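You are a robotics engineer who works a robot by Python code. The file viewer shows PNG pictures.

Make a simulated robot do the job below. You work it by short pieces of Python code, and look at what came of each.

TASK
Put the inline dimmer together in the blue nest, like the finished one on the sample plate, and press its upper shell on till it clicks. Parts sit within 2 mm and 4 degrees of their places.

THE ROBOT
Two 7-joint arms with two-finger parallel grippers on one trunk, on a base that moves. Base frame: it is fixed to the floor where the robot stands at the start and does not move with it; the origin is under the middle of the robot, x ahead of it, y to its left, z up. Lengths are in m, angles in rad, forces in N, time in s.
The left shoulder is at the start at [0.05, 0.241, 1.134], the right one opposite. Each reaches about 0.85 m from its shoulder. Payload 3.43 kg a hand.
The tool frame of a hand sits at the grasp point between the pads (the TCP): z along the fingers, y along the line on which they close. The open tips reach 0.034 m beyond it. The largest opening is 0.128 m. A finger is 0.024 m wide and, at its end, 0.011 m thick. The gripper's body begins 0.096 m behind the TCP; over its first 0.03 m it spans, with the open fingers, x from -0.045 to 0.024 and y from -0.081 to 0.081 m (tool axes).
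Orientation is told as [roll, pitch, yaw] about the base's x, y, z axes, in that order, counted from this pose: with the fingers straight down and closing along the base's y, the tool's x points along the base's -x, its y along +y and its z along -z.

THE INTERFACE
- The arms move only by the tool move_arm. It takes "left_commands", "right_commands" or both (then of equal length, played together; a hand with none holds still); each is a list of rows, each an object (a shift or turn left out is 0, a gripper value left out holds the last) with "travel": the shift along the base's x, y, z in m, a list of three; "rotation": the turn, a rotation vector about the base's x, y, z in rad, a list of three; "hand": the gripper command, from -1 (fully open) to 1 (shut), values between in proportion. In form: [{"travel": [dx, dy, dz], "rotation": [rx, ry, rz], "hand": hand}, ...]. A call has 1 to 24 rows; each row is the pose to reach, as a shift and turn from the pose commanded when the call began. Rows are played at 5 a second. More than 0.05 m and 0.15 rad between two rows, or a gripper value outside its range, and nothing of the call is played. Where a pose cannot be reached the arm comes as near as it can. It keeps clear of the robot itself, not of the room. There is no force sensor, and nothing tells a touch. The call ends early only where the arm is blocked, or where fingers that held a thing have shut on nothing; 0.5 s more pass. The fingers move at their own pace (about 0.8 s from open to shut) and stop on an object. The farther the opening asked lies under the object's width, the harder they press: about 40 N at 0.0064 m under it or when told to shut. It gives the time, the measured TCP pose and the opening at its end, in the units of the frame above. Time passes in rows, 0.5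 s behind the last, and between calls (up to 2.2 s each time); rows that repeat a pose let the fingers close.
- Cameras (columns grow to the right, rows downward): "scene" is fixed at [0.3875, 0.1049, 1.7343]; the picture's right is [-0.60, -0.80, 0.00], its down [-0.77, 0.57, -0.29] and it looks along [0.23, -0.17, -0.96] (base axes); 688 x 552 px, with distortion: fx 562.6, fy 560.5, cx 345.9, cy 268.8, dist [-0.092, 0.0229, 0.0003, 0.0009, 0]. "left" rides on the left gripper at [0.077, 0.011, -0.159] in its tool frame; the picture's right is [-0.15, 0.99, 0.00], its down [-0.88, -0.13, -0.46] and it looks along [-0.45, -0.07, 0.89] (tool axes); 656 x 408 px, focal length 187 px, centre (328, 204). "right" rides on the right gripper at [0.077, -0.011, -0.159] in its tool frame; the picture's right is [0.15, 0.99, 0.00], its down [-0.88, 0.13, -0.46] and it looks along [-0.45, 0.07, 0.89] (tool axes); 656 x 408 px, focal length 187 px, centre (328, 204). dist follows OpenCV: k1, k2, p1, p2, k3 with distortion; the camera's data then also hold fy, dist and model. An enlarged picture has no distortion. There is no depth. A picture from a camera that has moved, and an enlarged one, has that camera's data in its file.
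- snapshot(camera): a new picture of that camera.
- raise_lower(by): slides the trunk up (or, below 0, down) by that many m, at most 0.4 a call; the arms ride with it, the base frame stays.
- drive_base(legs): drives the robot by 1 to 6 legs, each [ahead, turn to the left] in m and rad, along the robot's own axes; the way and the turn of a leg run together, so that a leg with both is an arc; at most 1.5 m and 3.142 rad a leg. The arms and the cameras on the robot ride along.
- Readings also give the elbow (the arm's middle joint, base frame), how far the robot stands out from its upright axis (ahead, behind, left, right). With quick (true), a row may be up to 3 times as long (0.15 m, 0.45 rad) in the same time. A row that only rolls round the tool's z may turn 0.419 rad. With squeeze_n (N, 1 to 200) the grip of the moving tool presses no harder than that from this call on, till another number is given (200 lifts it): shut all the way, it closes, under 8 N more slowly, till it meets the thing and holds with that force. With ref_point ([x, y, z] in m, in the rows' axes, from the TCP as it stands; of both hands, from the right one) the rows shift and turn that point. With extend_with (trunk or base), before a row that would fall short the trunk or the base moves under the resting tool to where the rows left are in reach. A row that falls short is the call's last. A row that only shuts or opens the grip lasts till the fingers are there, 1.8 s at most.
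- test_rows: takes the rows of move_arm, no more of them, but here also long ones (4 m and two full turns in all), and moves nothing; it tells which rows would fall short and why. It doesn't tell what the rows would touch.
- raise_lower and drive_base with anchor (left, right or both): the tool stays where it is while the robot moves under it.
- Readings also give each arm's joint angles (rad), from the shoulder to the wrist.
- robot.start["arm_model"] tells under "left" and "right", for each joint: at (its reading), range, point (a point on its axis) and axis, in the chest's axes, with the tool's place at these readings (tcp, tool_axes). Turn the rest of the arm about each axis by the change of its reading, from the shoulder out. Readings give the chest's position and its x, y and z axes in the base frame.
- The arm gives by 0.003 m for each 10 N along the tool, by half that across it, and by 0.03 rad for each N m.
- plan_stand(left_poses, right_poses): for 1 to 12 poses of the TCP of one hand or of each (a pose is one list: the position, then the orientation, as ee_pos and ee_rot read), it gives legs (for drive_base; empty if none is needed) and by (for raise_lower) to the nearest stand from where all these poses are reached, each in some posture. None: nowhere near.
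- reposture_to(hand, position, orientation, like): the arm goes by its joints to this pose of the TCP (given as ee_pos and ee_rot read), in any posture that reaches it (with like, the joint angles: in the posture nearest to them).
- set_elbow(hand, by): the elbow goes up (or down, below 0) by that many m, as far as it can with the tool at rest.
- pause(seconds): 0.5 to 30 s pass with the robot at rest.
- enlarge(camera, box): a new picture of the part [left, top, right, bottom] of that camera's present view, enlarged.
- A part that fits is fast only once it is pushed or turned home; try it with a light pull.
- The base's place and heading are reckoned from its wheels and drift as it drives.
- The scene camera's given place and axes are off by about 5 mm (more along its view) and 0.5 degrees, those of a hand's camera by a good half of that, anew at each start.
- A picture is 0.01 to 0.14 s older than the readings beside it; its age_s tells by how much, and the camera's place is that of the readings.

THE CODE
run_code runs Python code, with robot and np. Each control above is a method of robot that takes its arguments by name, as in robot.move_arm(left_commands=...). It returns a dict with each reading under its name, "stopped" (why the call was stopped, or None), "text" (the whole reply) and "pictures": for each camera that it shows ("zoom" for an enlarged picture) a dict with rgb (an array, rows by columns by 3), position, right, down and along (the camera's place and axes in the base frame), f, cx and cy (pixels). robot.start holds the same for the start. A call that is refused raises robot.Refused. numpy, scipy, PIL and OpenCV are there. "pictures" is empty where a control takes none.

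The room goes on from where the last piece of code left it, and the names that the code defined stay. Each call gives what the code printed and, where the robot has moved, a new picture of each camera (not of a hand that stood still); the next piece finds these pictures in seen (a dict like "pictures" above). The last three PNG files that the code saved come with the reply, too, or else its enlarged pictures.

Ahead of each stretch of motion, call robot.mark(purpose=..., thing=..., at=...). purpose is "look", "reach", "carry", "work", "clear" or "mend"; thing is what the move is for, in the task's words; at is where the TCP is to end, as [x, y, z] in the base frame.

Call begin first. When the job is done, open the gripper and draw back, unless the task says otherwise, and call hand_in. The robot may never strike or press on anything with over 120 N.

Request:
begin()

```text
The code runs in /workdir/runs/start0.
time_s: 0.0
left_ee_pos: [0.5049, 0.1971, 1.0426]
left_ee_rot: [0.0, 0.001, 0.001]
left_grip_width: 0.1278
left_joint angles: [1.789, 0.623, -1.436, 1.471, -1.414, 1.847, -2.258]
left_elbow: [0.3027, 0.4082, 1.1941]
right_ee_pos: [0.331, -0.17, 1.054]
right_ee_rot: [0.001, -0.001, 0.0]
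right_grip_width: 0.1282
right_joint angles: [1.618, 0.737, -1.047, 2.135, -1.218, 2.011, -1.655]
right_elbow: [0.2913, -0.4369, 1.1565]
trunk travel left (down, up): [-0.305, 0.096]
robot x, y, heading: [0.005, 0.0002, 0.002]
stands out: [0.553, 0.28, 0.472, 0.506]
chest position: [-0.0004, 0.0003, 1.134]
chest axes: [[1.0, 0.0, 0.0], [0.0, 1.0, 0.0], [0.0, 0.0, 1.0]]
at 0 s; pictures: scene, right, left
```

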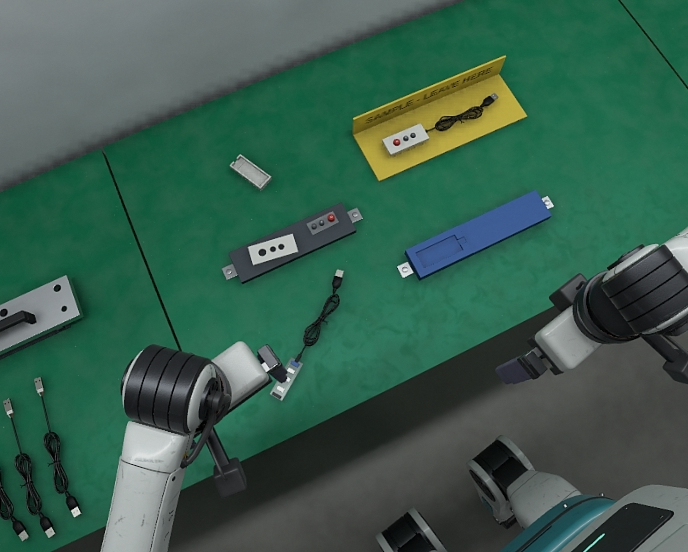

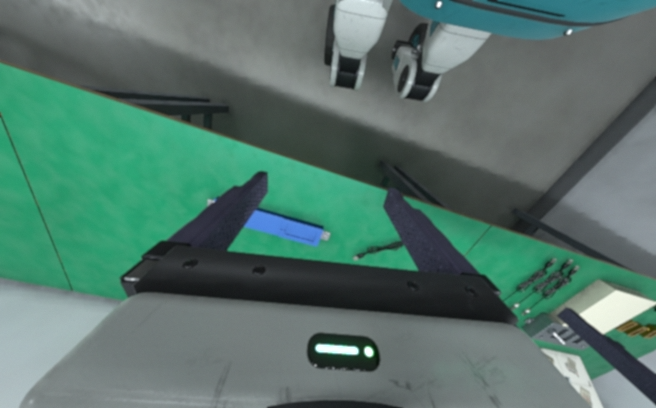

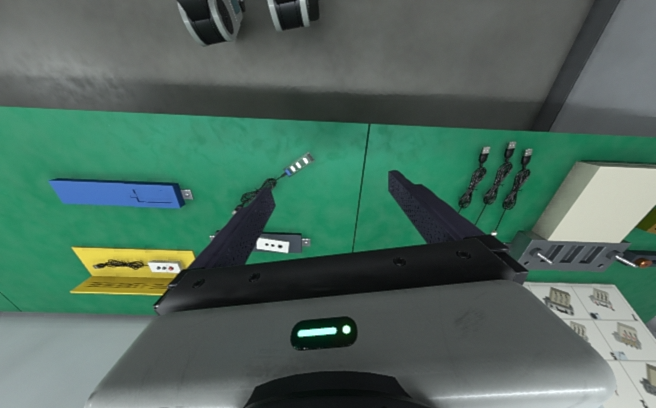

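```python
from PIL import Image
import json
def zoom(cam, box, name):
    r = robot.enlarge(camera=cam, box=box)
    p = r['pictures']['zoom']
    Image.fromarray(p['rgb']).save(name)
    return p
z1=zoom('scene',[345,50,535,200],'z1.png')
z2=zoom('scene',[215,170,375,300],'z2.png')
z3=zoom('scene',[390,170,560,300],'z3.png')
print({k:v for k,v in z1.items() if k!='rgb'}, z1['rgb'].shape)
print({k:v for k,v in robot.start.items() if k not in('pictures',)})
for c,p in robot.start['pictures'].items(): print(c,{k:v for k,v in p.items() if k!='rgb'})
```

```text
{'position': array([0.3875, 0.1049, 1.7343]), 'right': array([-0.5967, -0.8024,  0.    ]), 'down': array([-0.7682,  0.5713, -0.2891]), 'along': array([ 0.232 , -0.1725, -0.9573]), 'f': 1978.8, 'cx': 5.4, 'cy': 791.0, 'age_s': 0.02} (548, 688, 3)
{'stopped': None, 'text': 'time_s: 0.0\nleft_ee_pos: [0.5049, 0.1971, 1.0426]\nleft_ee_rot: [0.0, 0.001, 0.001]\nleft_grip_width: 0.1278\nleft_joint angles: [1.789, 0.623, -1.436, 1.471, -1.414, 1.847, -2.258]\nleft_elbow: [0.3027, 0.4082, 1.1941]\nright_ee_pos: [0.331, -0.17, 1.054]\nright_ee_rot: [0.001, -0.001, 0.0]\nright_grip_width: 0.1282\nright_joint angles: [1.618, 0.737, -1.047, 2.135, -1.218, 2.011, -1.655]\nright_elbow: [0.2913, -0.4369, 1.1565]\ntrunk travel left (down, up): [-0.305, 0.096]\nrobot x, y, heading: [0.005, 0.0002, 0.002]\nstands out: [0.553, 0.28, 0.472, 0.506]\nchest position: [-0.0004, 0.0003, 1.134]\nchest axes: [[1.0, 0.0, 0.0], [0.0, 1.0, 0.0], [0.0, 0.0, 1.0]]', 'time_s': 0.0, 'left_ee_pos': [0.5049, 0.1971, 1.0426], 'left_ee_rot': [0.0, 0.001, 0.001], 'left_grip_width': 0.1278, 'left_joint angles': [1.789, 0.623, -1.436, 1.471, -1.414, 1.847, -2.258], 'left_elbow': [0.3027, 0.4082, 1.1941], 'right_ee_pos': [0.331, -0.17, 1.054], 'right_ee_rot':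 [0.001, -0.001, 0.0], 'right_grip_width': 0.1282, 'right_joint angles': [1.618, 0.737, -1.047, 2.135, -1.218, 2.011, -1.655], 'right_elbow': [0.2913, -0.4369, 1.1565], 'trunk travel left (down, up)': [-0.305, 0.096], 'robot x, y, heading': [0.005, 0.0002, 0.002], 'stands out': [0.553, 0.28, 0.472, 0.506], 'chest position': [-0.0004, 0.0003, 1.134], 'chest axes': [[1.0, 0.0, 0.0], [0.0, 1.0, 0.0], [0.0, 0.0, 1.0]], 'arm_model': {'left': {'at': [1.78966, 0.62308, -1.43606, 1.47114, -1.41407, 1.84708, -2.25915], 'range': [[-1.15192, 2.96706], [-0.40143, 2.56563], [-2.56563, 2.56563], [0.03491, 2.51327], [-2.86234, 2.86234], [-2.00713, 2.00713], [-3.00197, 3.00197]], 'point': [[0.05, 0.1768, 0.0], [0.05, 0.2412, 0.0], [0.1237, 0.2954, 0.0164], [0.3064, 0.406, 0.0598], [0.3799, 0.3479, 0.089], [0.5046, 0.1964, 0.1447], [0.5046, 0.1963, 0.0897]], 'axis': [[0.0, -1.0, 0.0], [-0.2172, 0.0, 0.9761], [-0.7927, -0.5836, -0.1764], [0.2917, -0.1091, -0.9503], [-0.6115, 0.7427, -0.273], [0.7721, 0.6355, -0.0003], [0.0001, 0.0003, 1.0]], 'slides': [False, False, False, False, False, False, False], 'tcp': [0.5046, 0.1963, -0.0913], 'tool_axes': [[-1.0, -0.0004, 0.0001], [-0.0004, 1.0, -0.0003], [-0.0001, -0.0003, -1.0]]}, 'right': {'at': [1.61862, 0.73723, -1.04685, 2.13541, -1.21859, 2.00992, -1.65492], 'range': [[-1.15192, 2.96706], [-0.40143, 2.56563], [-2.56563, 2.56563], [0.03491, 2.51327], [-2.86234, 2.86234], [-2.00713, 2.00713], [-3.00197, 3.00197]], 'point': [[0.05, -0.1767, 0.0], [0.05, -0.2411, 0.0], [0.1188, -0.3037, 0.0033], [0.2904, -0.4367, 0.0215], [0.3161, -0.3547, 0.0687], [0.3314, -0.1709, 0.1558], [0.3315, -0.1708, 0.1008]], 'axis': [[0.0, -1.0, 0.0], [0.0478, 0.0, -0.9989], [0.7394, -0.6723, 0.0354], [-0.3774, -0.3704, 0.8488], [0.0754, 0.9012, 0.4268], [-0.9965, 0.0834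, -0.0002], [0.0004, 0.0017, -1.0]], 'slides': [False, False, False, False, False, False, False], 'tcp': [0.3315, -0.1705, -0.0802], 'tool_axes': [[-1.0, -0.0005, -0.0004], [-0.0005, 1.0, 0.0017], [0.0004, 0.0017, -1.0]]}}}
scene {'position': array([0.3875, 0.1049, 1.7343]), 'right': array([-0.5967, -0.8024,  0.    ]), 'down': array([-0.7682,  0.5713, -0.2891]), 'along': array([ 0.232 , -0.1725, -0.9573]), 'f': 562.6, 'cx': 345.9, 'cy': 268.8, 'fy': 560.5, 'dist': array([-0.092 ,  0.0229,  0.0003,  0.0009,  0.    ]), 'model': 'radial', 'age_s': 0.02}
right {'position': array([ 0.2546, -0.182 ,  1.2131]), 'right': array([-0.1457,  0.9894,  0.0022]), 'down': array([0.8808, 0.1287, 0.4557]), 'along': array([ 0.4505,  0.0683, -0.8901]), 'f': 186.8, 'cx': 328.0, 'cy': 204.0, 'age_s': 0.02}
left {'position': array([0.4279, 0.208 , 1.2015]), 'right': array([1.475e-01, 9.891e-01, 9.000e-04]), 'down': array([ 0.8801, -0.1318,  0.4561]), 'along': array([ 0.4511, -0.0664, -0.89  ]), 'f': 186.8, 'cx': 328.0, 'cy': 204.0, 'age_s': 0.034}
at 0 s; pictures: z1.png, z2.png, z3.png
```

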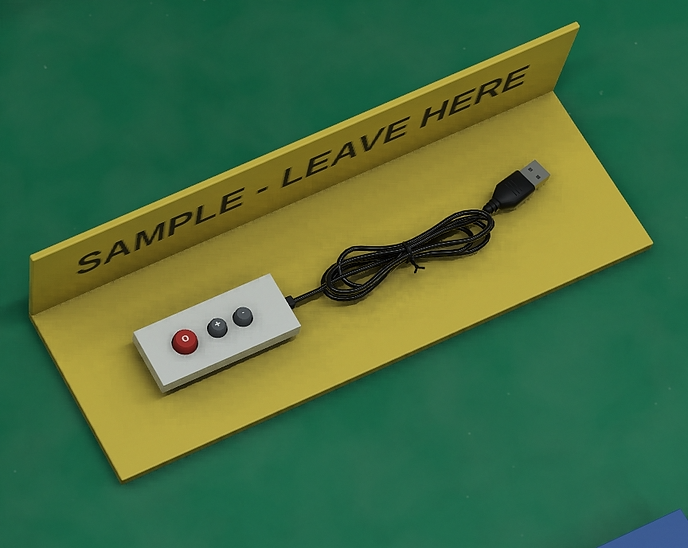

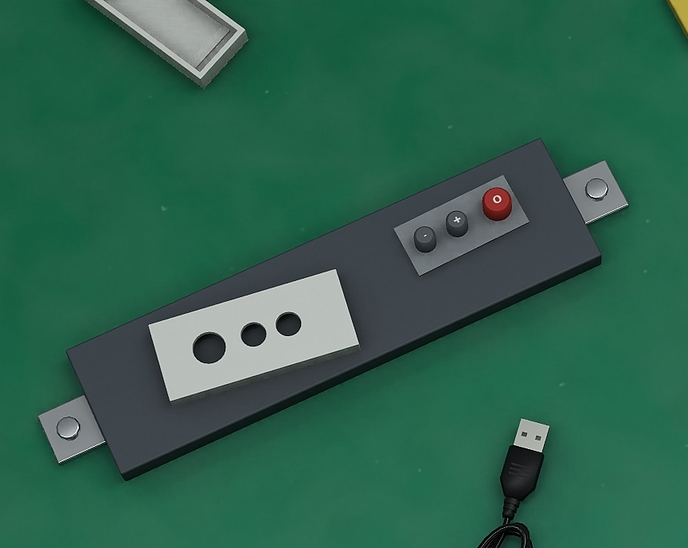

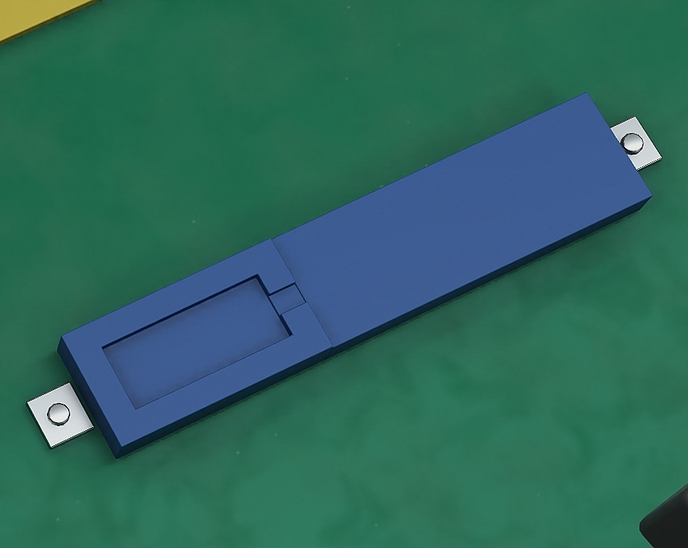

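```python
z4=zoom('scene',[215,142,287,200],'z1.png')
z5=zoom('scene',[245,335,335,410],'z2.png')
z6=zoom('scene',[250,260,400,410],'z3.png')
```

```text
at 0 s; pictures: z1.png, z2.png, z3.png
```

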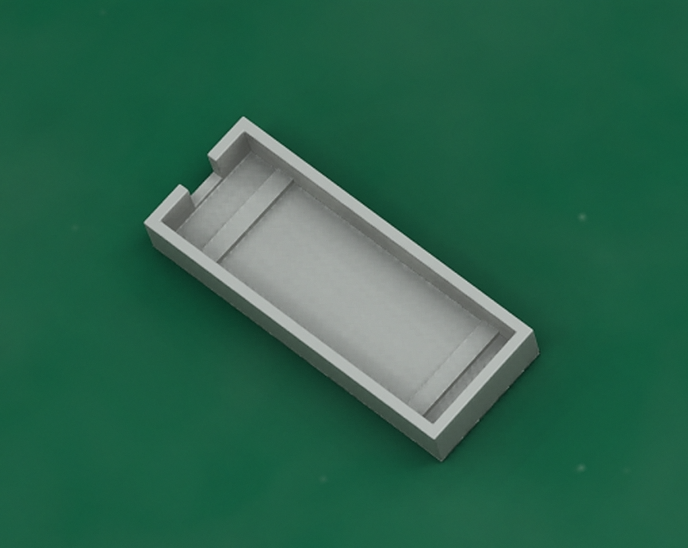

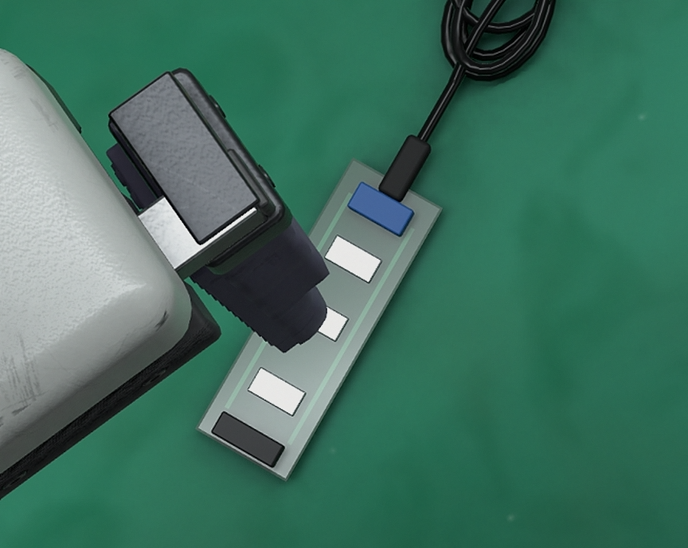

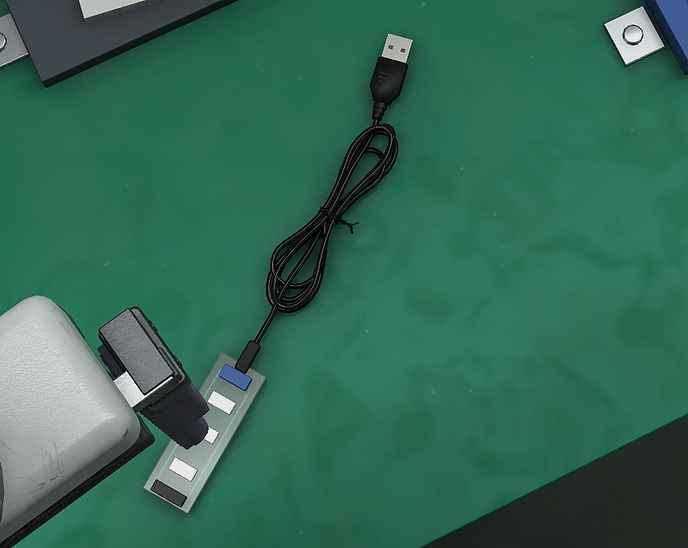

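```python
z7=zoom('scene',[295,200,350,244],'z1.png')
z8=zoom('scene',[240,222,305,274],'z2.png')
z9=zoom('scene',[375,112,445,168],'z3.png')
```

```text
at 0 s; pictures: z1.png, z2.png, z3.png
```

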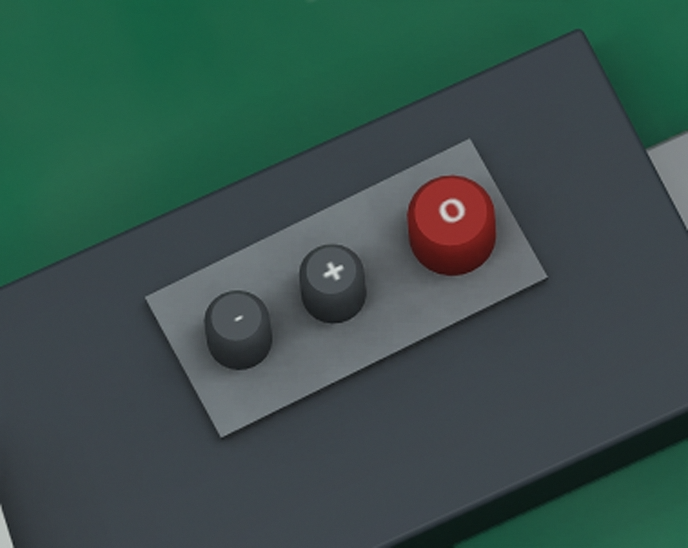

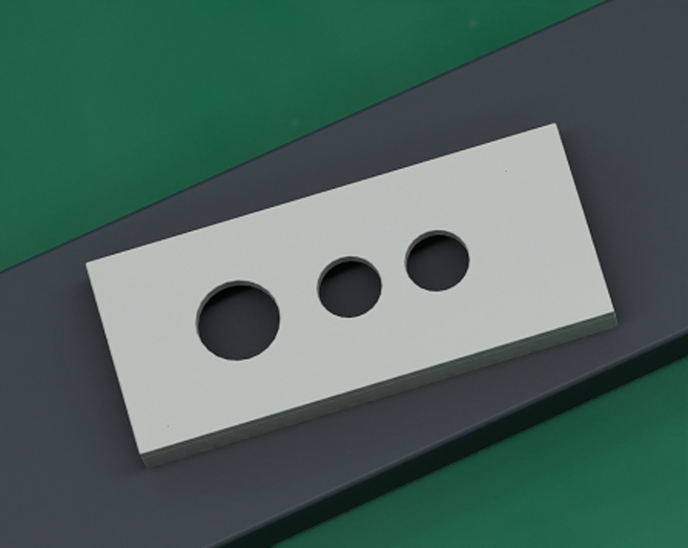

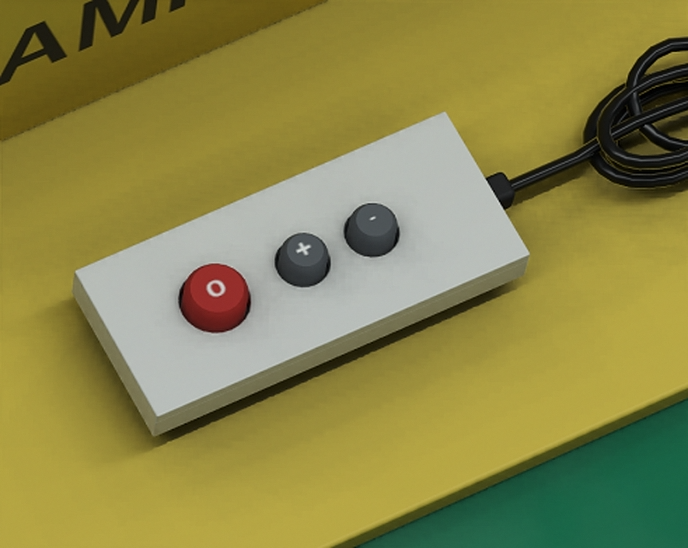

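```python
l1=zoom('left',[100,160,210,228],'z1.png')
l2=zoom('left',[225,140,335,208],'z2.png')
l3=zoom('left',[225,205,335,273],'z3.png')
for p in (l1,l2,l3): print({k:v for k,v in p.items() if k!='rgb'}, p['rgb'].shape)
```

```text
{'position': array([0.4279, 0.208 , 1.2015]), 'right': array([1.475e-01, 9.891e-01, 9.000e-04]), 'down': array([ 0.8801, -0.1318,  0.4561]), 'along': array([ 0.4511, -0.0664, -0.89  ]), 'f': 1114.1, 'cx': 1359.7, 'cy': 263.6, 'age_s': 0.034} (408, 656, 3)
{'position': array([0.4279, 0.208 , 1.2015]), 'right': array([1.475e-01, 9.891e-01, 9.000e-04]), 'down': array([ 0.8801, -0.1318,  0.4561]), 'along': array([ 0.4511, -0.0664, -0.89  ]), 'f': 1114.1, 'cx': 614.3, 'cy': 382.9, 'age_s': 0.034} (408, 656, 3)
{'position': array([0.4279, 0.208 , 1.2015]), 'right': array([1.475e-01, 9.891e-01, 9.000e-04]), 'down': array([ 0.8801, -0.1318,  0.4561]), 'along': array([ 0.4511, -0.0664, -0.89  ]), 'f': 1114.1, 'cx': 614.3, 'cy': -4.7, 'age_s': 0.034} (408, 656, 3)
at 0 s; pictures: z1.png, z2.png, z3.png
```

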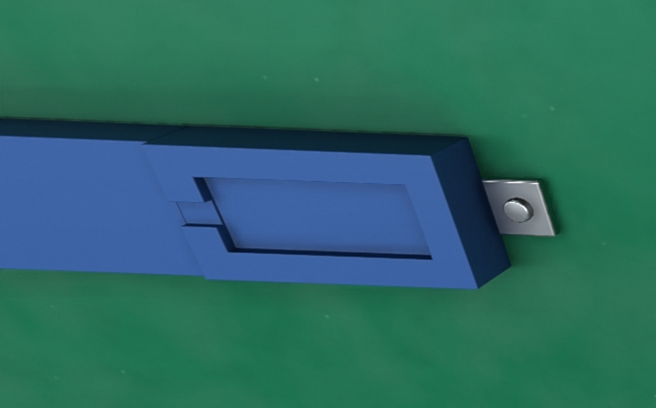

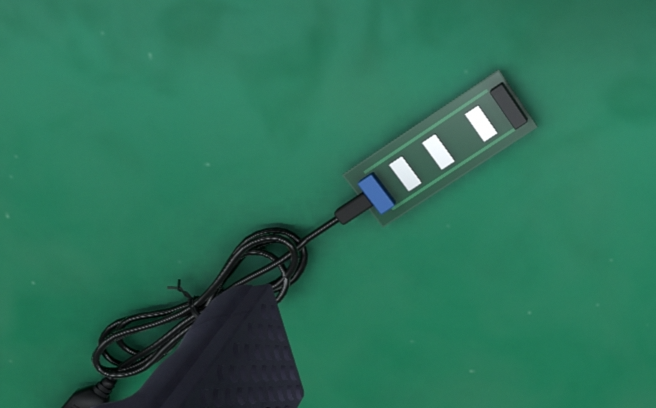

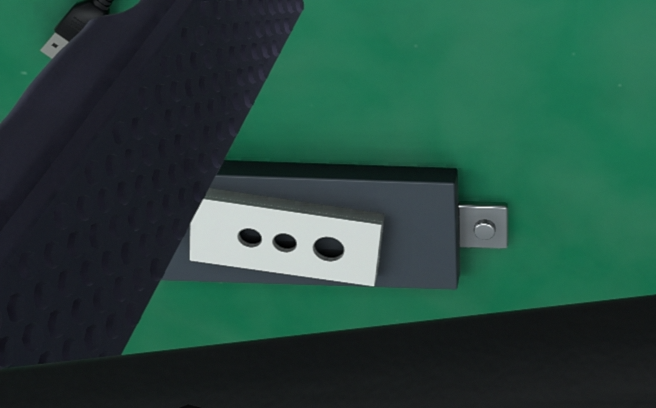

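```python
r1=zoom('right',[235,190,345,258],'z1.png')
z10=zoom('scene',[392,218,482,290],'z2.png')
z11=zoom('scene',[490,175,570,239],'z3.png')
```

```text
at 0 s; pictures: z1.png, z2.png, z3.png
```

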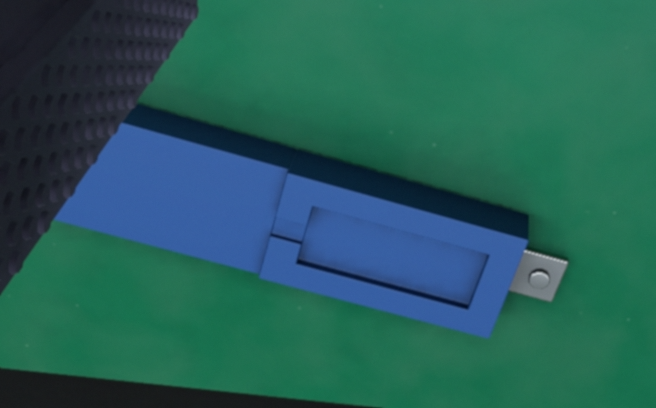

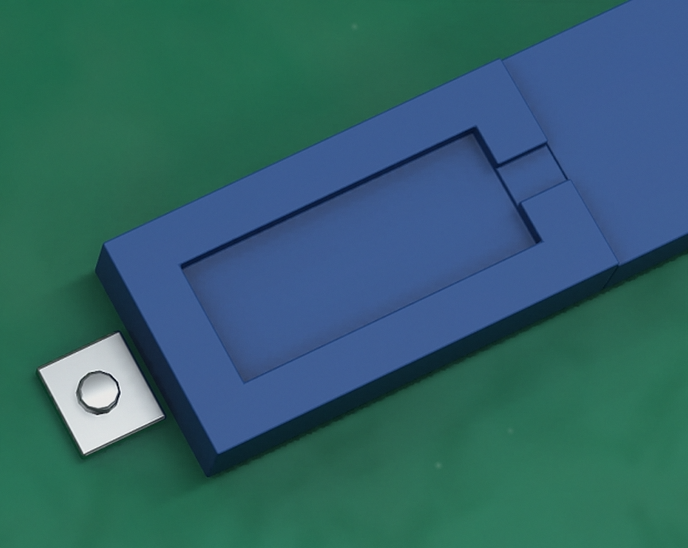

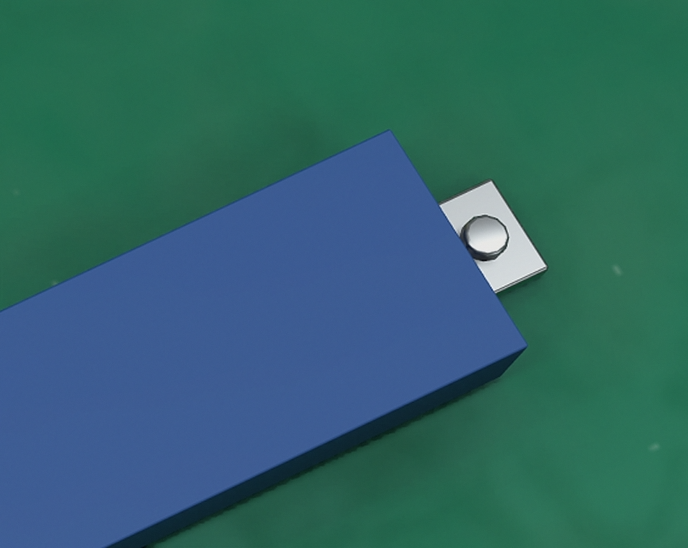

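```python
np.set_printoptions(precision=4, suppress=True, linewidth=150)
def ray(p,uv):
    d=p['along']+p['right']*(uv[0]-p['cx'])/p['f']+p['down']*(uv[1]-p['cy'])/p.get('fy',p['f'])
    return np.array(p['position']), d/np.linalg.norm(d)
def tri(obs):
    A=np.zeros((3,3));b=np.zeros(3)
    rs=[ray(p,uv) for p,uv in obs]
    for o,d in rs:
        M=np.eye(3)-np.outer(d,d);A+=M;b+=M@o
    x=np.linalg.solve(A,b)
    return x,[round(float(np.linalg.norm(np.cross(x-o,d)))*1000,2) for o,d in rs]
def onz(p,uv,z):
    o,d=ray(p,uv);return o+d*(z-o[2])/d[2]
def proj(p,X):
    v=np.array(X)-p['position']
    return np.stack([p['cx']+p['f']*(v@p['right'])/(v@p['along']),p['cy']+p.get('fy',p['f'])*(v@p['down'])/(v@p['along'])],-1)
pts={
'nest screw':[(z10,(98,391)),(l1,(516,210)),(r1,(539,279))],
'nest top near-left':[(z10,(217,453)),(l1,(431,155)),(r1,(528,239))],
'nest top far-left':[(z10,(105,243)),(l1,(478,289)),(r1,(490,337))],
'nest bot near-left':[(z10,(208,477)),(l1,(468,138)),(r1,(528,214))],
'pocket NL':[(z10,(244,382)),(l1,(404,184)),(r1,(490,254))],
'pocket FL':[(z10,(180,264)),(l1,(432,260)),(r1,(468,309))],
'pocket FR':[(z10,(477,126)),(l1,(228,252)),(r1,(296,263))],
'pocket NR':[(z10,(543,241)),(l1,(193,177)),(r1,(312,206))],
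'board c1':[(z5,(197,430)),(l2,(537,125))],
'board c2':[(z5,(286,479)),(l2,(500,70))],
'board c3':[(z5,(442,208)),(l2,(345,174))],
'board c4':[(z5,(354,159)),(l2,(383,225))],
'tray screw':[(z2,(68,427)),(l3,(484,230))],
'up NL':[(z8,(140,454)),(l3,(381,224))],
'up FL':[(z8,(86,263)),(l3,(375,285))],
'up FR':[(z8,(556,123)),(l3,(190,260))],
'tray NL':[(z2,(124,474)),(l3,(457,183))],
'tray FL':[(z2,(67,350)),(l3,(456,289))],
}
for k,o in pts.items():
    print(k,*tri(o), [tri([o[i],o[j]])[0] for i in range(len(o)) for j in range(i)] if len(o)>2 else '')
```

```text
nest screw [ 0.5543 -0.1425  0.8084] [3.65, 2.32, 2.6] [array([ 0.5536, -0.1423,  0.8068]), array([ 0.5507, -0.1426,  0.815 ]), array([ 0.5575, -0.1431,  0.8064])]
nest top near-left [ 0.5249 -0.1514  0.8209] [3.74, 2.36, 2.53] [array([ 0.5243, -0.1518,  0.8186]), array([ 0.5213, -0.1513,  0.828 ]), array([ 0.5279, -0.1519,  0.819 ])]
nest top far-left [ 0.5786 -0.1612  0.8225] [3.89, 2.82, 2.3] [array([ 0.5783, -0.1617,  0.8202]), array([ 0.5741, -0.1611,  0.8298]), array([ 0.5822, -0.1618,  0.8203])]
nest bot near-left [ 0.525  -0.1516  0.8019] [4.23, 2.7, 2.6] [array([ 0.5243, -0.1517,  0.7999]), array([ 0.5209, -0.1515,  0.8097]), array([ 0.5284, -0.1523,  0.7996])]
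pocket NL [ 0.534  -0.1664  0.822 ] [3.68, 2.34, 2.66] [array([ 0.5334, -0.1668,  0.8195]), array([ 0.5302, -0.1661,  0.8294]), array([ 0.5371, -0.167 ,  0.8201])]
pocket FL [ 0.5645 -0.1723  0.8223] [3.79, 2.56, 2.57] [array([ 0.5639, -0.1723,  0.8205]), array([ 0.5604, -0.172 ,  0.8293]), array([ 0.568 , -0.1732,  0.8201])]
pocket FR [ 0.5501 -0.2477  0.8224] [3.91, 2.64, 2.94] [array([ 0.5495, -0.2483,  0.8196]), array([ 0.5452, -0.246 ,  0.8316]), array([ 0.5536, -0.2491,  0.82  ])]
pocket NR [ 0.52   -0.2422  0.822 ] [4.07, 2.55, 3.23] [array([ 0.5192, -0.2428,  0.8191]), array([ 0.5153, -0.2404,  0.832 ]), array([ 0.5233, -0.2437,  0.8196])]
board c1 [0.5171 0.1657 0.8145] [3.37, 3.37] 
board c2 [0.4979 0.1559 0.8056] [3.57, 3.57] 
board c3 [0.5263 0.0927 0.805 ] [3.49, 3.49] 
board c4 [0.5464 0.1027 0.8095] [3.21, 3.21] 
tray screw [0.7274 0.1045 0.8158] [2.04, 2.04] 
up NL [0.7078 0.0654 0.828 ] [2.36, 2.36] 
up FL [0.7405 0.0544 0.8273] [2.46, 2.46] 
up FR [ 0.7157 -0.0214  0.8258] [2.75, 2.75] 
tray NL [0.6966 0.0983 0.8202] [3.56, 3.56] 
tray FL [0.7533 0.0869 0.8213] [2.26, 2.26]
at 0 s; pictures: none, as the robot has not moved
```

```python
def rect(p,uvs,z,name):
    P=np.array([onz(p,uv,z) for uv in uvs])
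    c=P.mean(0)
    e=[P[(i+1)%4]-P[i] for i in range(4)]
    print(name,'c',c,'len',[round(np.linalg.norm(v)*1000,1) for v in e],'ang',[round(np.degrees(np.arctan2(v[1],v[0])),1) for v in e])
    return P
def height(p,top,bot,zb):
    B=onz(p,bot,zb)
    hs=np.linspace(-0.03,0.04,1401)
    d=[np.linalg.norm(proj(p,B+[0,0,h])-top) for h in hs]
    i=np.argmin(d);return round(hs[i]*1000,2),round(d[i],1)
print('lower h',height(z4,(436,437),(443,461),0.80),height(z4,(533,330),(540,353),0.80))
rect(z4,[(436,437),(144,222),(244,116),(533,330)],0.81,'lower')
rect(z4,[(433,424),(161,221),(245,131),(517,332)],0.81,'lower in')
rect(z10,[(244,382),(543,241),(477,126),(180,264)],0.82,'pocket')
print('nest h',height(z10,(217,453),(208,477),0.80),height(l1,(431,155),(468,138),0.80), 'pocket d',height(l1,(236,248),(228,252),0.82),height(l1,(203,177),(193,177),0.82),height(z10,(473,134),(477,126),0.82))
print('tray h',height(l3,(457,183),(457,168),0.80))
rect(z8,[(140,454),(613,311),(556,123),(86,263)],0.825,'upper')
print('upper h',height(z8,(140,454),(146,468),0.815),height(z8,(613,311),(618,326),0.815),height(l3,(381,224),(383,213),0.815))
rect(z7,[(547,277),(221,437),(145,297),(471,139)],0.816,'keypad')
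rect(z9,[(157,416),(528,254),(445,113),(76,271)],0.82,'sample')
rect(z5,[(286,479),(442,208),(354,159),(197,430)],0.802,'board')
rect(l2,[(500,70),(345,174),(383,225),(537,125)],0.802,'board L')
S=robot.start['pictures']['scene']
import cv2
def und(uv):
    K=np.array([[S['f'],0,S['cx']],[0,S['fy'],S['cy']],[0,0,1]])
    return cv2.undistortPoints(np.array([[uv]],float),K,S['dist'],P=K)[0,0]
print('edge',onz(S,und((340,412)),0.8),onz(S,und((550,308)),0.8))
f1=zoom('right',[215,150,325,218],'z1.png')
f2=zoom('right',[345,165,455,233],'z2.png')
f3=zoom('right',[250,0,656,250],'z3.png')
```

```text
lower h (np.float64(10.8), np.float64(1.1)) (np.float64(10.15), np.float64(0.4))
lower c [ 0.8656 -0.0332  0.81  ] len [np.float64(75.4), np.float64(29.7), np.float64(75.3), np.float64(29.1)] ang [np.float64(15.5), np.float64(-75.0), np.float64(-164.9), np.float64(105.2)]
lower in c [ 0.8655 -0.0331  0.81  ] len [np.float64(70.7), np.float64(25.1), np.float64(70.8), np.float64(25.1)] ang [np.float64(15.1), np.float64(-74.7), np.float64(-164.8), np.float64(105.0)]
pocket c [ 0.5386 -0.2079  0.82  ] len [np.float64(77.1), np.float64(30.9), np.float64(77.0), np.float64(31.1)] ang [np.float64(-100.8), np.float64(-10.9), np.float64(79.1), np.float64(168.9)]
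nest h (np.float64(19.35), np.float64(1.8)) (np.float64(18.8), np.float64(1.3)) pocket d (np.float64(-3.45), np.float64(0.0)) (np.float64(-3.45), np.float64(3.9)) (np.float64(-5.25), np.float64(0.4))
tray h (np.float64(10.55), np.float64(3.1))
upper c [0.7106 0.0202 0.825 ] len [np.float64(79.8), np.float64(34.2), np.float64(80.0), np.float64(34.3)] ang [np.float64(-108.8), np.float64(-19.3), np.float64(71.1), np.float64(161.0)]
upper h (np.float64(7.35), np.float64(1.3)) (np.float64(7.85), np.float64(1.1)) (np.float64(7.35), np.float64(1.2))
keypad c [ 0.7017 -0.0782  0.816 ] len [np.float64(51.7), np.float64(23.8), np.float64(51.8), np.float64(23.7)] ang [np.float64(81.2), np.float64(-8.8), np.float64(-99.0), np.float64(170.7)]
sample c [ 0.7446 -0.2976  0.82  ] len [np.float64(79.8), np.float64(34.0), np.float64(79.7), np.float64(34.3)] ang [np.float64(-101.0), np.float64(-11.0), np.float64(78.9), np.float64(168.9)]
board c [0.5198 0.128  0.802 ] len [np.float64(69.5), np.float64(23.4), np.float64(69.9), np.float64(23.2)] ang [np.float64(-65.8), np.float64(24.7), np.float64(114.4), np.float64(-154.4)]
board L c [0.5268 0.1295 0.802 ] len [np.float64(69.7), np.float64(23.1), np.float64(70.0), np.float64(23.1)] ang [np.float64(-65.9), np.float64(23.2), np.float64(114.1), np.float64(-155.9)]
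edge [0.4246 0.0893 0.8   ] [ 0.348  -0.3027  0.8   ]
at 0 s; pictures: z1.png, z2.png, z3.png
```

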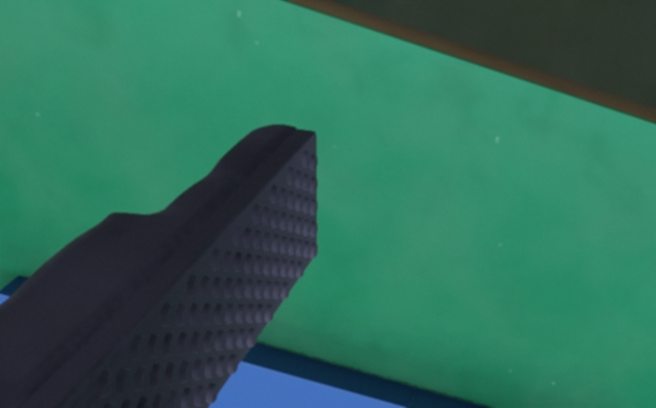

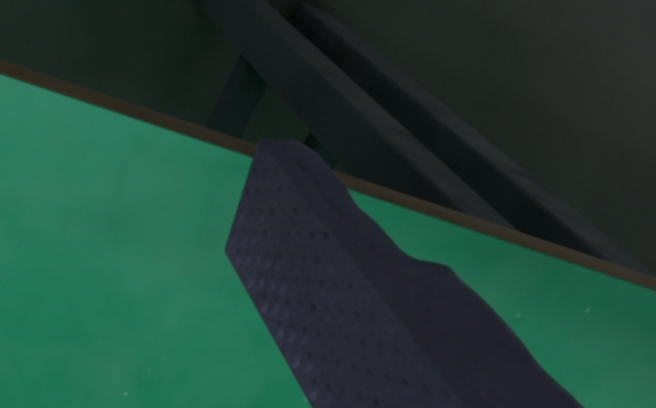

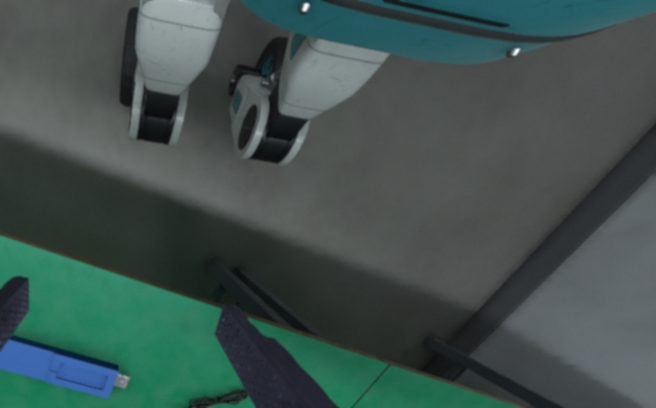

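```python
from scipy.spatial.transform import Rotation as Rot
from scipy.optimize import least_squares
PL=robot.start['pictures']['left'];PR=robot.start['pictures']['right']
print('knee R',tri([(S,und((487,447))),(PL,(215,42)),(PR,(413,98))]))
print('knee L',tri([(S,und((396,520))),(PL,(293,28)),(PR,(346,87))]))
d=np.radians
def pose(x,y,z,yaw): return [x,y,z,0,0,float(d(yaw))]
zt=0.84
print(robot.plan_stand(right_poses=[pose(.868,-.033,zt,15),pose(.542,-.208,.86,-101),pose(.705,-.078,.85,-99),pose(.714,.02,.85,-109)])['text'])
print(robot.plan_stand(right_poses=[pose(.868,-.033,zt,15),pose(.542,-.208,.86,-101),pose(.705,-.078,.85,-99),pose(.714,.02,.85,-109),pose(.535,.1,.84,-66)])['text'])
print(robot.plan_stand(right_poses=[pose(.868,-.033,zt,15),pose(.542,-.208,.86,-101)],left_poses=[pose(.535,.1,.84,114),pose(.542,-.235,.86,79)])['text'])
s1=zoom('scene',[340,330,688,552],'z1.png')
s2=zoom('scene',[480,230,688,400],'z2.png')
s3=zoom('scene',[100,320,320,510],'z3.png')
```

```text
knee R (array([ 0.2379, -0.0261,  0.7369]), [51.33, 51.0, 40.51])
knee L (array([ 0.0758,  0.042 , -0.1458]), [90.94, 70.1, 135.23])
legs: [[0.0, 0.464], [0.1677, 0.0], [0.0, 0.583]]
by: 0.0
legs: [[0.0, 0.464], [0.1677, 0.0], [0.0, 0.059]]
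by: 0.0
legs: None
by: None
at 0 s; pictures: scene, z1.png, z2.png, z3.png
```

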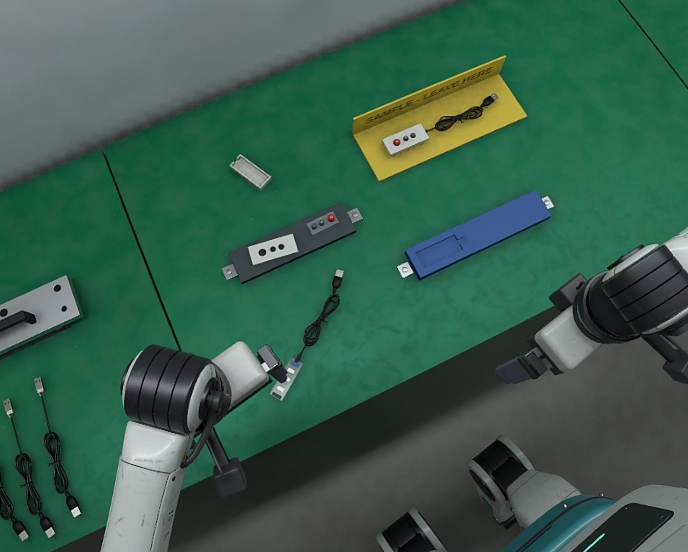

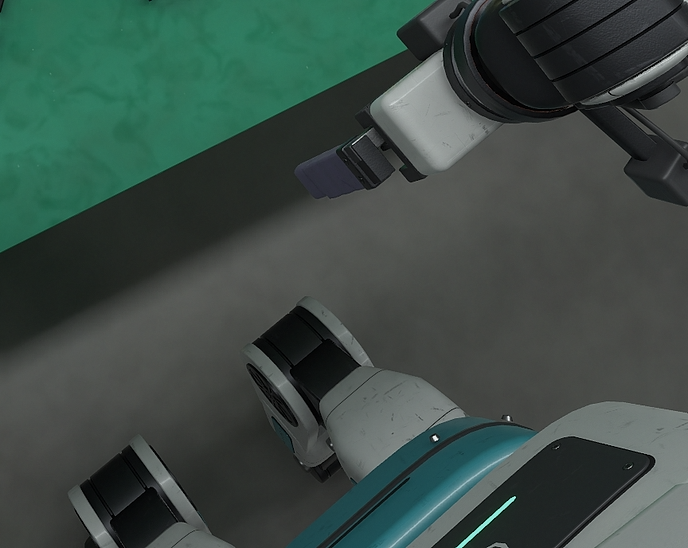

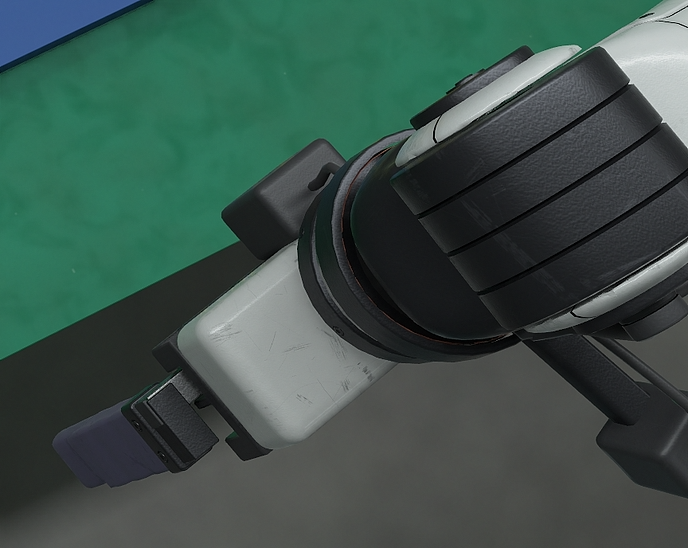

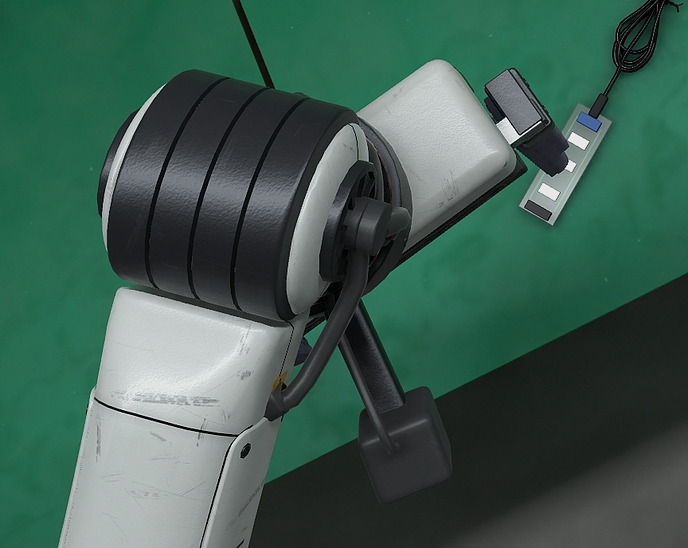

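```python
print('knee R',tri([(S,und((487,447))),(PL,(215,42)),(PR,(346,87))]))
print('knee L',tri([(S,und((396,520))),(PL,(293,28)),(PR,(413,98))]))
print('belly',tri([(s1,(436,439)),(f3,(514,53))]),tri([(s1,(508,419)),(f3,(303,8))]))
for uv in [(383,163),(517,210),(228,108),(525,232),(650,90)]: print(uv,onz(PR,uv,0.02))
AM=robot.start['arm_model']
def fk(side,q):
    m=AM[side];R=np.eye(3);t=np.zeros(3);pts=[]
    for i in range(7):
        a=np.array(m['axis'][i]);a/=np.linalg.norm(a);p=np.array(m['point'][i])
        pts.append(R@p+t)
        Ri=Rot.from_rotvec(a*(q[i]-m['at'][i])).as_matrix()
        t=R@(p-Ri@p)+t;R=R@Ri
    return R@np.array(m['tcp'])+t,R@np.array(m['tool_axes']).T,np.array(pts)
R0=np.diag([-1.,1,-1])
def Rtool(rpy): return Rot.from_euler('xyz',rpy).as_matrix()@R0
def Rz(a): return Rot.from_rotvec([0,0,a]).as_matrix()
def ik(side,p,R,q0):
    m=AM[side];lo,hi=np.array(m['range']).T
    def f(q):
        pp,RR,_=fk(side,q)
        return np.r_[(pp-p)*10,Rot.from_matrix(RR@R.T).as_rotvec()*2,0.01*(q-q0)]
    s=least_squares(f,np.clip(q0,lo+1e-3,hi-1e-3),bounds=(lo,hi))
    return s.x,np.linalg.norm(s.fun[:6])
def sim(side,s,th,wps):
    b=np.array([s*np.sin(th)/th,s*(1-np.cos(th))/th,1.134])
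    q=np.array(AM[side]['at']);p=np.array(AM[side]['tcp']);y=0
    for n,w,yw in wps:
        p1=Rz(-th)@(np.array(w)-b);y1=d(yw)-th;em=0
        for k in np.linspace(0,1,13)[1:]:
            q,e=ik(side,p+(p1-p)*k,Rtool([0,0,y+(y1-y)*k]),q);em=max(em,e)
        p,y=p1,y1
        print(side,n,p1.round(3),q.round(2),round(em,3),fk(side,q)[2][3].round(2))
for s,th in [(0.18,-0.42)]:
    sim('left',s,th,[('low hov',(.869,-.033,.9),195),('low',(.869,-.033,.84),195),('nest',(.542,-.208,.86),79),('key',(.705,-.07,.85),261),('nest',(.542,-.208,.86),79),('up',(.714,.02,.85),71),('nest',(.542,-.208,.86),79)])
    sim('right',s,th,[('board',(.56,.045,.84),-66),('nest',(.525,-.3,.86),-101)])
```

```text
knee R (array([ 0.179 , -0.1301,  0.4171]), [6.14, 4.31, 4.91])
knee L (array([0.1771, 0.1289, 0.4028]), [4.88, 5.32, 5.26])
belly (array([ 0.1856, -0.045 ,  1.0688]), [8.19, 8.19]) (array([ 0.152 , -0.1036,  1.0032]), [13.91, 13.91])
(383, 163) [0.513  0.2176 0.02  ]
(517, 210) [0.7074 1.2847 0.02  ]
(228, 108) [ 0.335  -0.7412  0.02  ]
(525, 232) [0.879  1.4647 0.02  ]
(650, 90) [-0.0919  1.555   0.02  ]
left low hov [ 0.632  0.287 -0.234] [ 1.59  0.44 -1.61  0.73 -1.54  1.56  0.98] 0.0 [0.34 0.35 0.  ]
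left low [ 0.632  0.287 -0.294] [ 1.49  0.42 -1.62  0.7  -1.55  1.46  0.96] 0.0 [ 0.34  0.35 -0.02]
left nest [ 0.405 -0.006 -0.274] [ 1.54  0.22 -1.65  1.69 -1.61  1.48  0.13] 0.0 [ 0.36  0.29 -0.01]
left key [ 0.498  0.186 -0.284] [ 1.5   0.66 -1.62  1.6  -1.63  1.48  2.78] 0.0 [ 0.31  0.42 -0.02]
left nest [ 0.405 -0.006 -0.274] [ 1.54  0.22 -1.65  1.69 -1.61  1.49  0.13] 0.0 [ 0.36  0.29 -0.01]
left up [ 0.469  0.272 -0.284] [ 1.55  0.92 -1.69  1.74 -1.61  1.44 -0.66] 0.0 [ 0.25  0.48 -0.01]
left nest [ 0.405 -0.006 -0.274] [ 1.54  0.22 -1.65  1.69 -1.61  1.49  0.13] 0.0 [ 0.36  0.29 -0.01]
right board [ 0.318  0.232 -0.294] [ 1.36 -0.4  -1.57  1.24 -1.79  1.51 -0.77] 0.214 [ 0.32 -0.1  -0.06]
right nest [ 0.427 -0.097 -0.274] [ 1.39  0.53 -1.47  1.82 -1.72  1.61 -0.51] 0.037 [ 0.32 -0.38 -0.05]
at 0 s; pictures: none, as the robot has not moved
```

```python
def pretest(s,th,wps,show=True):
    b=np.array([s*np.sin(th)/th,s*(1-np.cos(th))/th,0])
    p0=np.array(robot.start['right_ee_pos']);p=p0.copy();y=0;rows=[];names=[]
    for n,w,yw in wps:
        p1=Rz(-th)@(np.array(w)-b);y1=d(yw)-th
        k=int(abs(y1-y)//2.5)+1
        for t in np.linspace(0,1,k+1)[1:]:
            rows.append(dict(travel=(p+(p1-p)*t-p0).tolist(),rotation=Rot.from_rotvec([0,0,y+(y1-y)*t]).as_rotvec().tolist(),hand=0.3));names.append(n)
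        p,y=p1,y1
    r=robot.test_rows(right_commands=rows)
    print(s,th,list(enumerate(names,1)) if show else '');print(r['text'])
W=[('low hov',(.869,-.033,.9),15),('low',(.869,-.033,.84),15),('low hov',(.869,-.033,.9),15),('nest hov',(.542,-.208,.9),-101),('nest',(.542,-.208,.855),-101),('hank',(.56,.045,.9),-66),('hank',(.56,.045,.836),-66),('shelf',(.525,-.3,.9),-101),('shelf',(.525,-.3,.855),-101),('key',(.705,-.07,.85),-279),('nest',(.542,-.208,.86),-101),('up',(.714,.02,.85),-109),('nest',(.542,-.208,.86),-101)]
for s,th in [(0.175,0.35),(0.19,0.35),(0.165,0.45),(0.21,0.25)]:
    pretest(s,th,W,False)
    sim('right',s,th,W)
```

```text
0.175 0.35 
right hand would fall short: row 10, 11, 12, 13, 14 (row 10: joint 7 at its end (1 is at the shoulder); short by 0.064 m and 2.094 rad; another posture of the arm reaches the last pose; with extend_with the robot looks for a place from which the rows are in reach)
right low hov [ 0.634 -0.299 -0.234] [ 1.48  0.43 -1.3   0.7  -1.8   1.66 -2.8 ] 0.0 [ 0.34 -0.35 -0.02]
right low [ 0.634 -0.299 -0.294] [ 1.39  0.42 -1.31  0.67 -1.82  1.55 -2.82] 0.0 [ 0.34 -0.35 -0.05]
right low hov [ 0.634 -0.299 -0.234] [ 1.48  0.43 -1.3   0.7  -1.8   1.66 -2.8 ] 0.0 [ 0.34 -0.35 -0.02]
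right nest hov [ 0.266 -0.351 -0.234] [ 1.18  1.67 -1.19  2.46 -1.55  1.54 -0.23] 0.0 [ 0.04 -0.55  0.01]
right nest [ 0.266 -0.351 -0.279] [ 1.09  1.65 -1.3   2.44 -1.71  1.41 -0.22] 0.0 [ 0.05 -0.55  0.01]
right hank [ 0.37  -0.119 -0.234] [ 1.34  0.63 -1.31  2.08 -1.68  1.77 -0.22] 0.0 [ 0.31 -0.41 -0.06]
right hank [ 0.37  -0.119 -0.298] [ 1.23  0.64 -1.4   2.06 -1.83  1.66 -0.25] 0.0 [ 0.3  -0.41 -0.09]
right shelf [ 0.219 -0.432 -0.234] [ 1.24  2.03 -1.32  2.41 -1.51  1.43 -0.64] 0.0 [-0.06 -0.53  0.04]
right shelf [ 0.219 -0.432 -0.279] [ 1.18  2.   -1.47  2.4  -1.65  1.28 -0.6 ] 0.0 [-0.05 -0.53  0.04]
right key [ 0.467 -0.277 -0.284] [ 1.29  0.93 -1.35  1.75 -1.74  1.59  2.88] 0.0 [ 0.24 -0.48 -0.05]
right nest [ 0.266 -0.351 -0.274] [ 1.24  1.65 -1.42  2.45 -1.69  1.44 -0.22] 0.0 [ 0.05 -0.55  0.  ]
right up [ 0.506 -0.196 -0.284] [ 1.36  0.66 -1.42  1.57 -1.74  1.59 -0.  ] 0.0 [ 0.3  -0.42 -0.05]
right nest [ 0.266 -0.351 -0.274] [ 1.25  1.65 -1.43  2.45 -1.69  1.44 -0.22] 0.0 [ 0.05 -0.55  0.  ]
0.19 0.35 
right hand would fall short: row 8, 10, 11, 12, 13, 14 (row 8: joint 4 at its end (1 is at the shoulder); short by 0.143 m and 0.244 rad; another posture of the arm reaches the last pose; with extend_with the robot looks for a place from which the rows are in reach)
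right low hov [ 0.619 -0.296 -0.234] [ 1.46  0.5  -1.29  0.86 -1.79  1.68 -2.73] 0.0 [ 0.33 -0.37 -0.03]
right low [ 0.619 -0.296 -0.294] [ 1.37  0.49 -1.31  0.83 -1.82  1.57 -2.74] 0.0 [ 0.33 -0.37 -0.05]
right low hov [ 0.619 -0.296 -0.234] [ 1.46  0.5  -1.29  0.86 -1.79  1.68 -2.73] 0.0 [ 0.33 -0.37 -0.03]
right nest hov [ 0.252 -0.348 -0.234] [ 1.18  1.71 -1.2   2.51 -1.55  1.52 -0.22] 0.0 [ 0.03 -0.55  0.02]
right nest [ 0.252 -0.348 -0.279] [ 1.09  1.69 -1.31  2.49 -1.72  1.39 -0.21] 0.0 [ 0.04 -0.55  0.01]
right hank [ 0.355 -0.117 -0.234] [ 1.34  0.63 -1.31  2.13 -1.67  1.77 -0.17] 0.0 [ 0.31 -0.41 -0.06]
right hank [ 0.355 -0.117 -0.298] [ 1.22  0.64 -1.41  2.11 -1.84  1.67 -0.2 ] 0.0 [ 0.3  -0.41 -0.09]
right shelf [ 0.204 -0.429 -0.234] [ 1.28  2.09 -1.37  2.46 -1.52  1.43 -0.65] 0.033 [-0.08 -0.52  0.04]
right shelf [ 0.204 -0.429 -0.279] [ 1.22  2.05 -1.52  2.44 -1.67  1.29 -0.62] 0.0 [-0.07 -0.53  0.04]
right key [ 0.452 -0.275 -0.284] [ 1.32  0.97 -1.4   1.82 -1.72  1.57  2.92] 0.0 [ 0.24 -0.48 -0.04]
right nest [ 0.252 -0.348 -0.274] [ 1.28  1.69 -1.48  2.5  -1.7   1.43 -0.21] 0.0 [ 0.03 -0.55  0.01]
right up [ 0.491 -0.193 -0.284] [ 1.38  0.69 -1.46  1.63 -1.72  1.57  0.05] 0.0 [ 0.3  -0.42 -0.05]
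right nest [ 0.252 -0.348 -0.274] [ 1.29  1.69 -1.48  2.5  -1.7   1.43 -0.21] 0.0 [ 0.03 -0.55  0.01]
0.165 0.45 
right hand would fall short: row 10, 11, 12, 13 (row 10: joint 7 at its end (1 is at the shoulder); short by 0.066 m and 2.164 rad; another posture of the arm reaches the last pose; with extend_with the robot looks for a place from which the rows are in reach)
right low hov [ 0.609 -0.371 -0.234] [ 1.45  0.62 -1.26  0.84 -1.8   1.68 -2.77] 0.0 [ 0.31 -0.41 -0.03]
right low [ 0.609 -0.371 -0.294] [ 1.35  0.61 -1.28  0.81 -1.81  1.57 -2.78] 0.0 [ 0.31 -0.4  -0.05]
right low hov [ 0.609 -0.371 -0.234] [ 1.45  0.62 -1.26  0.84 -1.8   1.68 -2.77] 0.0 [ 0.31 -0.41 -0.03]
right nest hov [ 0.238 -0.387 -0.234] [ 1.19  1.87 -1.24  2.47 -1.53  1.46 -0.31] 0.0 [-0.02 -0.54  0.03]
right nest [ 0.238 -0.387 -0.279] [ 1.11  1.84 -1.37  2.46 -1.69  1.32 -0.29] 0.0 [-0.01 -0.54  0.03]
right hank [ 0.364 -0.167 -0.234] [ 1.34  0.8  -1.3   2.16 -1.65  1.74 -0.21] 0.0 [ 0.28 -0.45 -0.05]
right hank [ 0.364 -0.167 -0.298] [ 1.22  0.8  -1.39  2.14 -1.82  1.63 -0.24] 0.0 [ 0.27 -0.45 -0.08]
right shelf [ 0.183 -0.462 -0.234] [ 1.26  2.21 -1.39  2.4  -1.5   1.38 -0.73] 0.0 [-0.11 -0.5   0.06]
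right shelf [ 0.183 -0.462 -0.279] [ 1.22  2.17 -1.55  2.39 -1.64  1.24 -0.69] 0.0 [-0.1  -0.51  0.05]
right key [ 0.445 -0.333 -0.284] [ 1.32  1.11 -1.41  1.81 -1.69  1.54  2.87] 0.0 [ 0.2  -0.51 -0.04]
right nest [ 0.238 -0.387 -0.274] [ 1.27  1.84 -1.48  2.46 -1.68  1.38 -0.29] 0.0 [-0.01 -0.55  0.02]
right up [ 0.492 -0.256 -0.284] [ 1.37  0.83 -1.44  1.64 -1.71  1.56  0.01] 0.0 [ 0.27 -0.46 -0.04]
right nest [ 0.238 -0.387 -0.274] [ 1.28  1.84 -1.49  2.46 -1.68  1.38 -0.29] 0.0 [-0.01 -0.55  0.02]
0.21 0.25 
right hand would fall short: row 8, 10, 11, 12, 13 (row 8: joint 4 at its end (1 is at the shoulder); short by 0.132 m and 0.227 rad; another posture of the arm reaches the last pose; with extend_with the robot looks for a place from which the rows are in reach)
right low hov [ 0.626 -0.221 -0.234] [ 1.48  0.35 -1.32  0.81 -1.79  1.67 -2.72] 0.0 [ 0.35 -0.33 -0.02]
right low [ 0.626 -0.221 -0.294] [ 1.38  0.34 -1.34  0.78 -1.81  1.56 -2.73] 0.0 [ 0.34 -0.33 -0.05]
right low hov [ 0.626 -0.221 -0.234] [ 1.48  0.35 -1.32  0.81 -1.79  1.67 -2.72] 0.0 [ 0.35 -0.33 -0.02]
right nest hov [ 0.266 -0.31  -0.234] [ 1.18  1.52 -1.17  2.51 -1.57  1.6  -0.14] 0.002 [ 0.09 -0.55 -0.01]
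right nest [ 0.266 -0.31  -0.279] [ 1.08  1.51 -1.27  2.5  -1.74  1.48 -0.13] 0.002 [ 0.09 -0.55 -0.01]
right hank [ 0.346 -0.069 -0.234] [ 1.33  0.46 -1.32  2.08 -1.69  1.79 -0.16] 0.0 [ 0.33 -0.36 -0.06]
right hank [ 0.346 -0.069 -0.298] [ 1.23  0.48 -1.43  2.06 -1.85  1.69 -0.2 ] 0.0 [ 0.32 -0.37 -0.09]
right shelf [ 0.227 -0.394 -0.234] [ 1.29  1.93 -1.34  2.49 -1.53  1.48 -0.56] 0.05 [-0.04 -0.54  0.03]
right shelf [ 0.227 -0.394 -0.279] [ 1.21  1.9  -1.47  2.47 -1.69  1.33 -0.53] 0.0 [-0.03 -0.54  0.03]
right key [ 0.458 -0.216 -0.284] [ 1.3   0.81 -1.37  1.8  -1.75  1.62  2.94] 0.0 [ 0.27 -0.45 -0.06]
right nest [ 0.266 -0.31  -0.274] [ 1.28  1.51 -1.45  2.5  -1.72  1.48 -0.13] 0.0 [ 0.09 -0.55 -0.01]
right up [ 0.489 -0.131 -0.284] [ 1.38  0.53 -1.46  1.59 -1.73  1.59  0.06] 0.0 [ 0.32 -0.38 -0.05]
right nest [ 0.266 -0.31  -0.274] [ 1.29  1.51 -1.46  2.5  -1.72  1.48 -0.13] 0.0 [ 0.09 -0.55 -0.01]
at 0 s; pictures: scene
```

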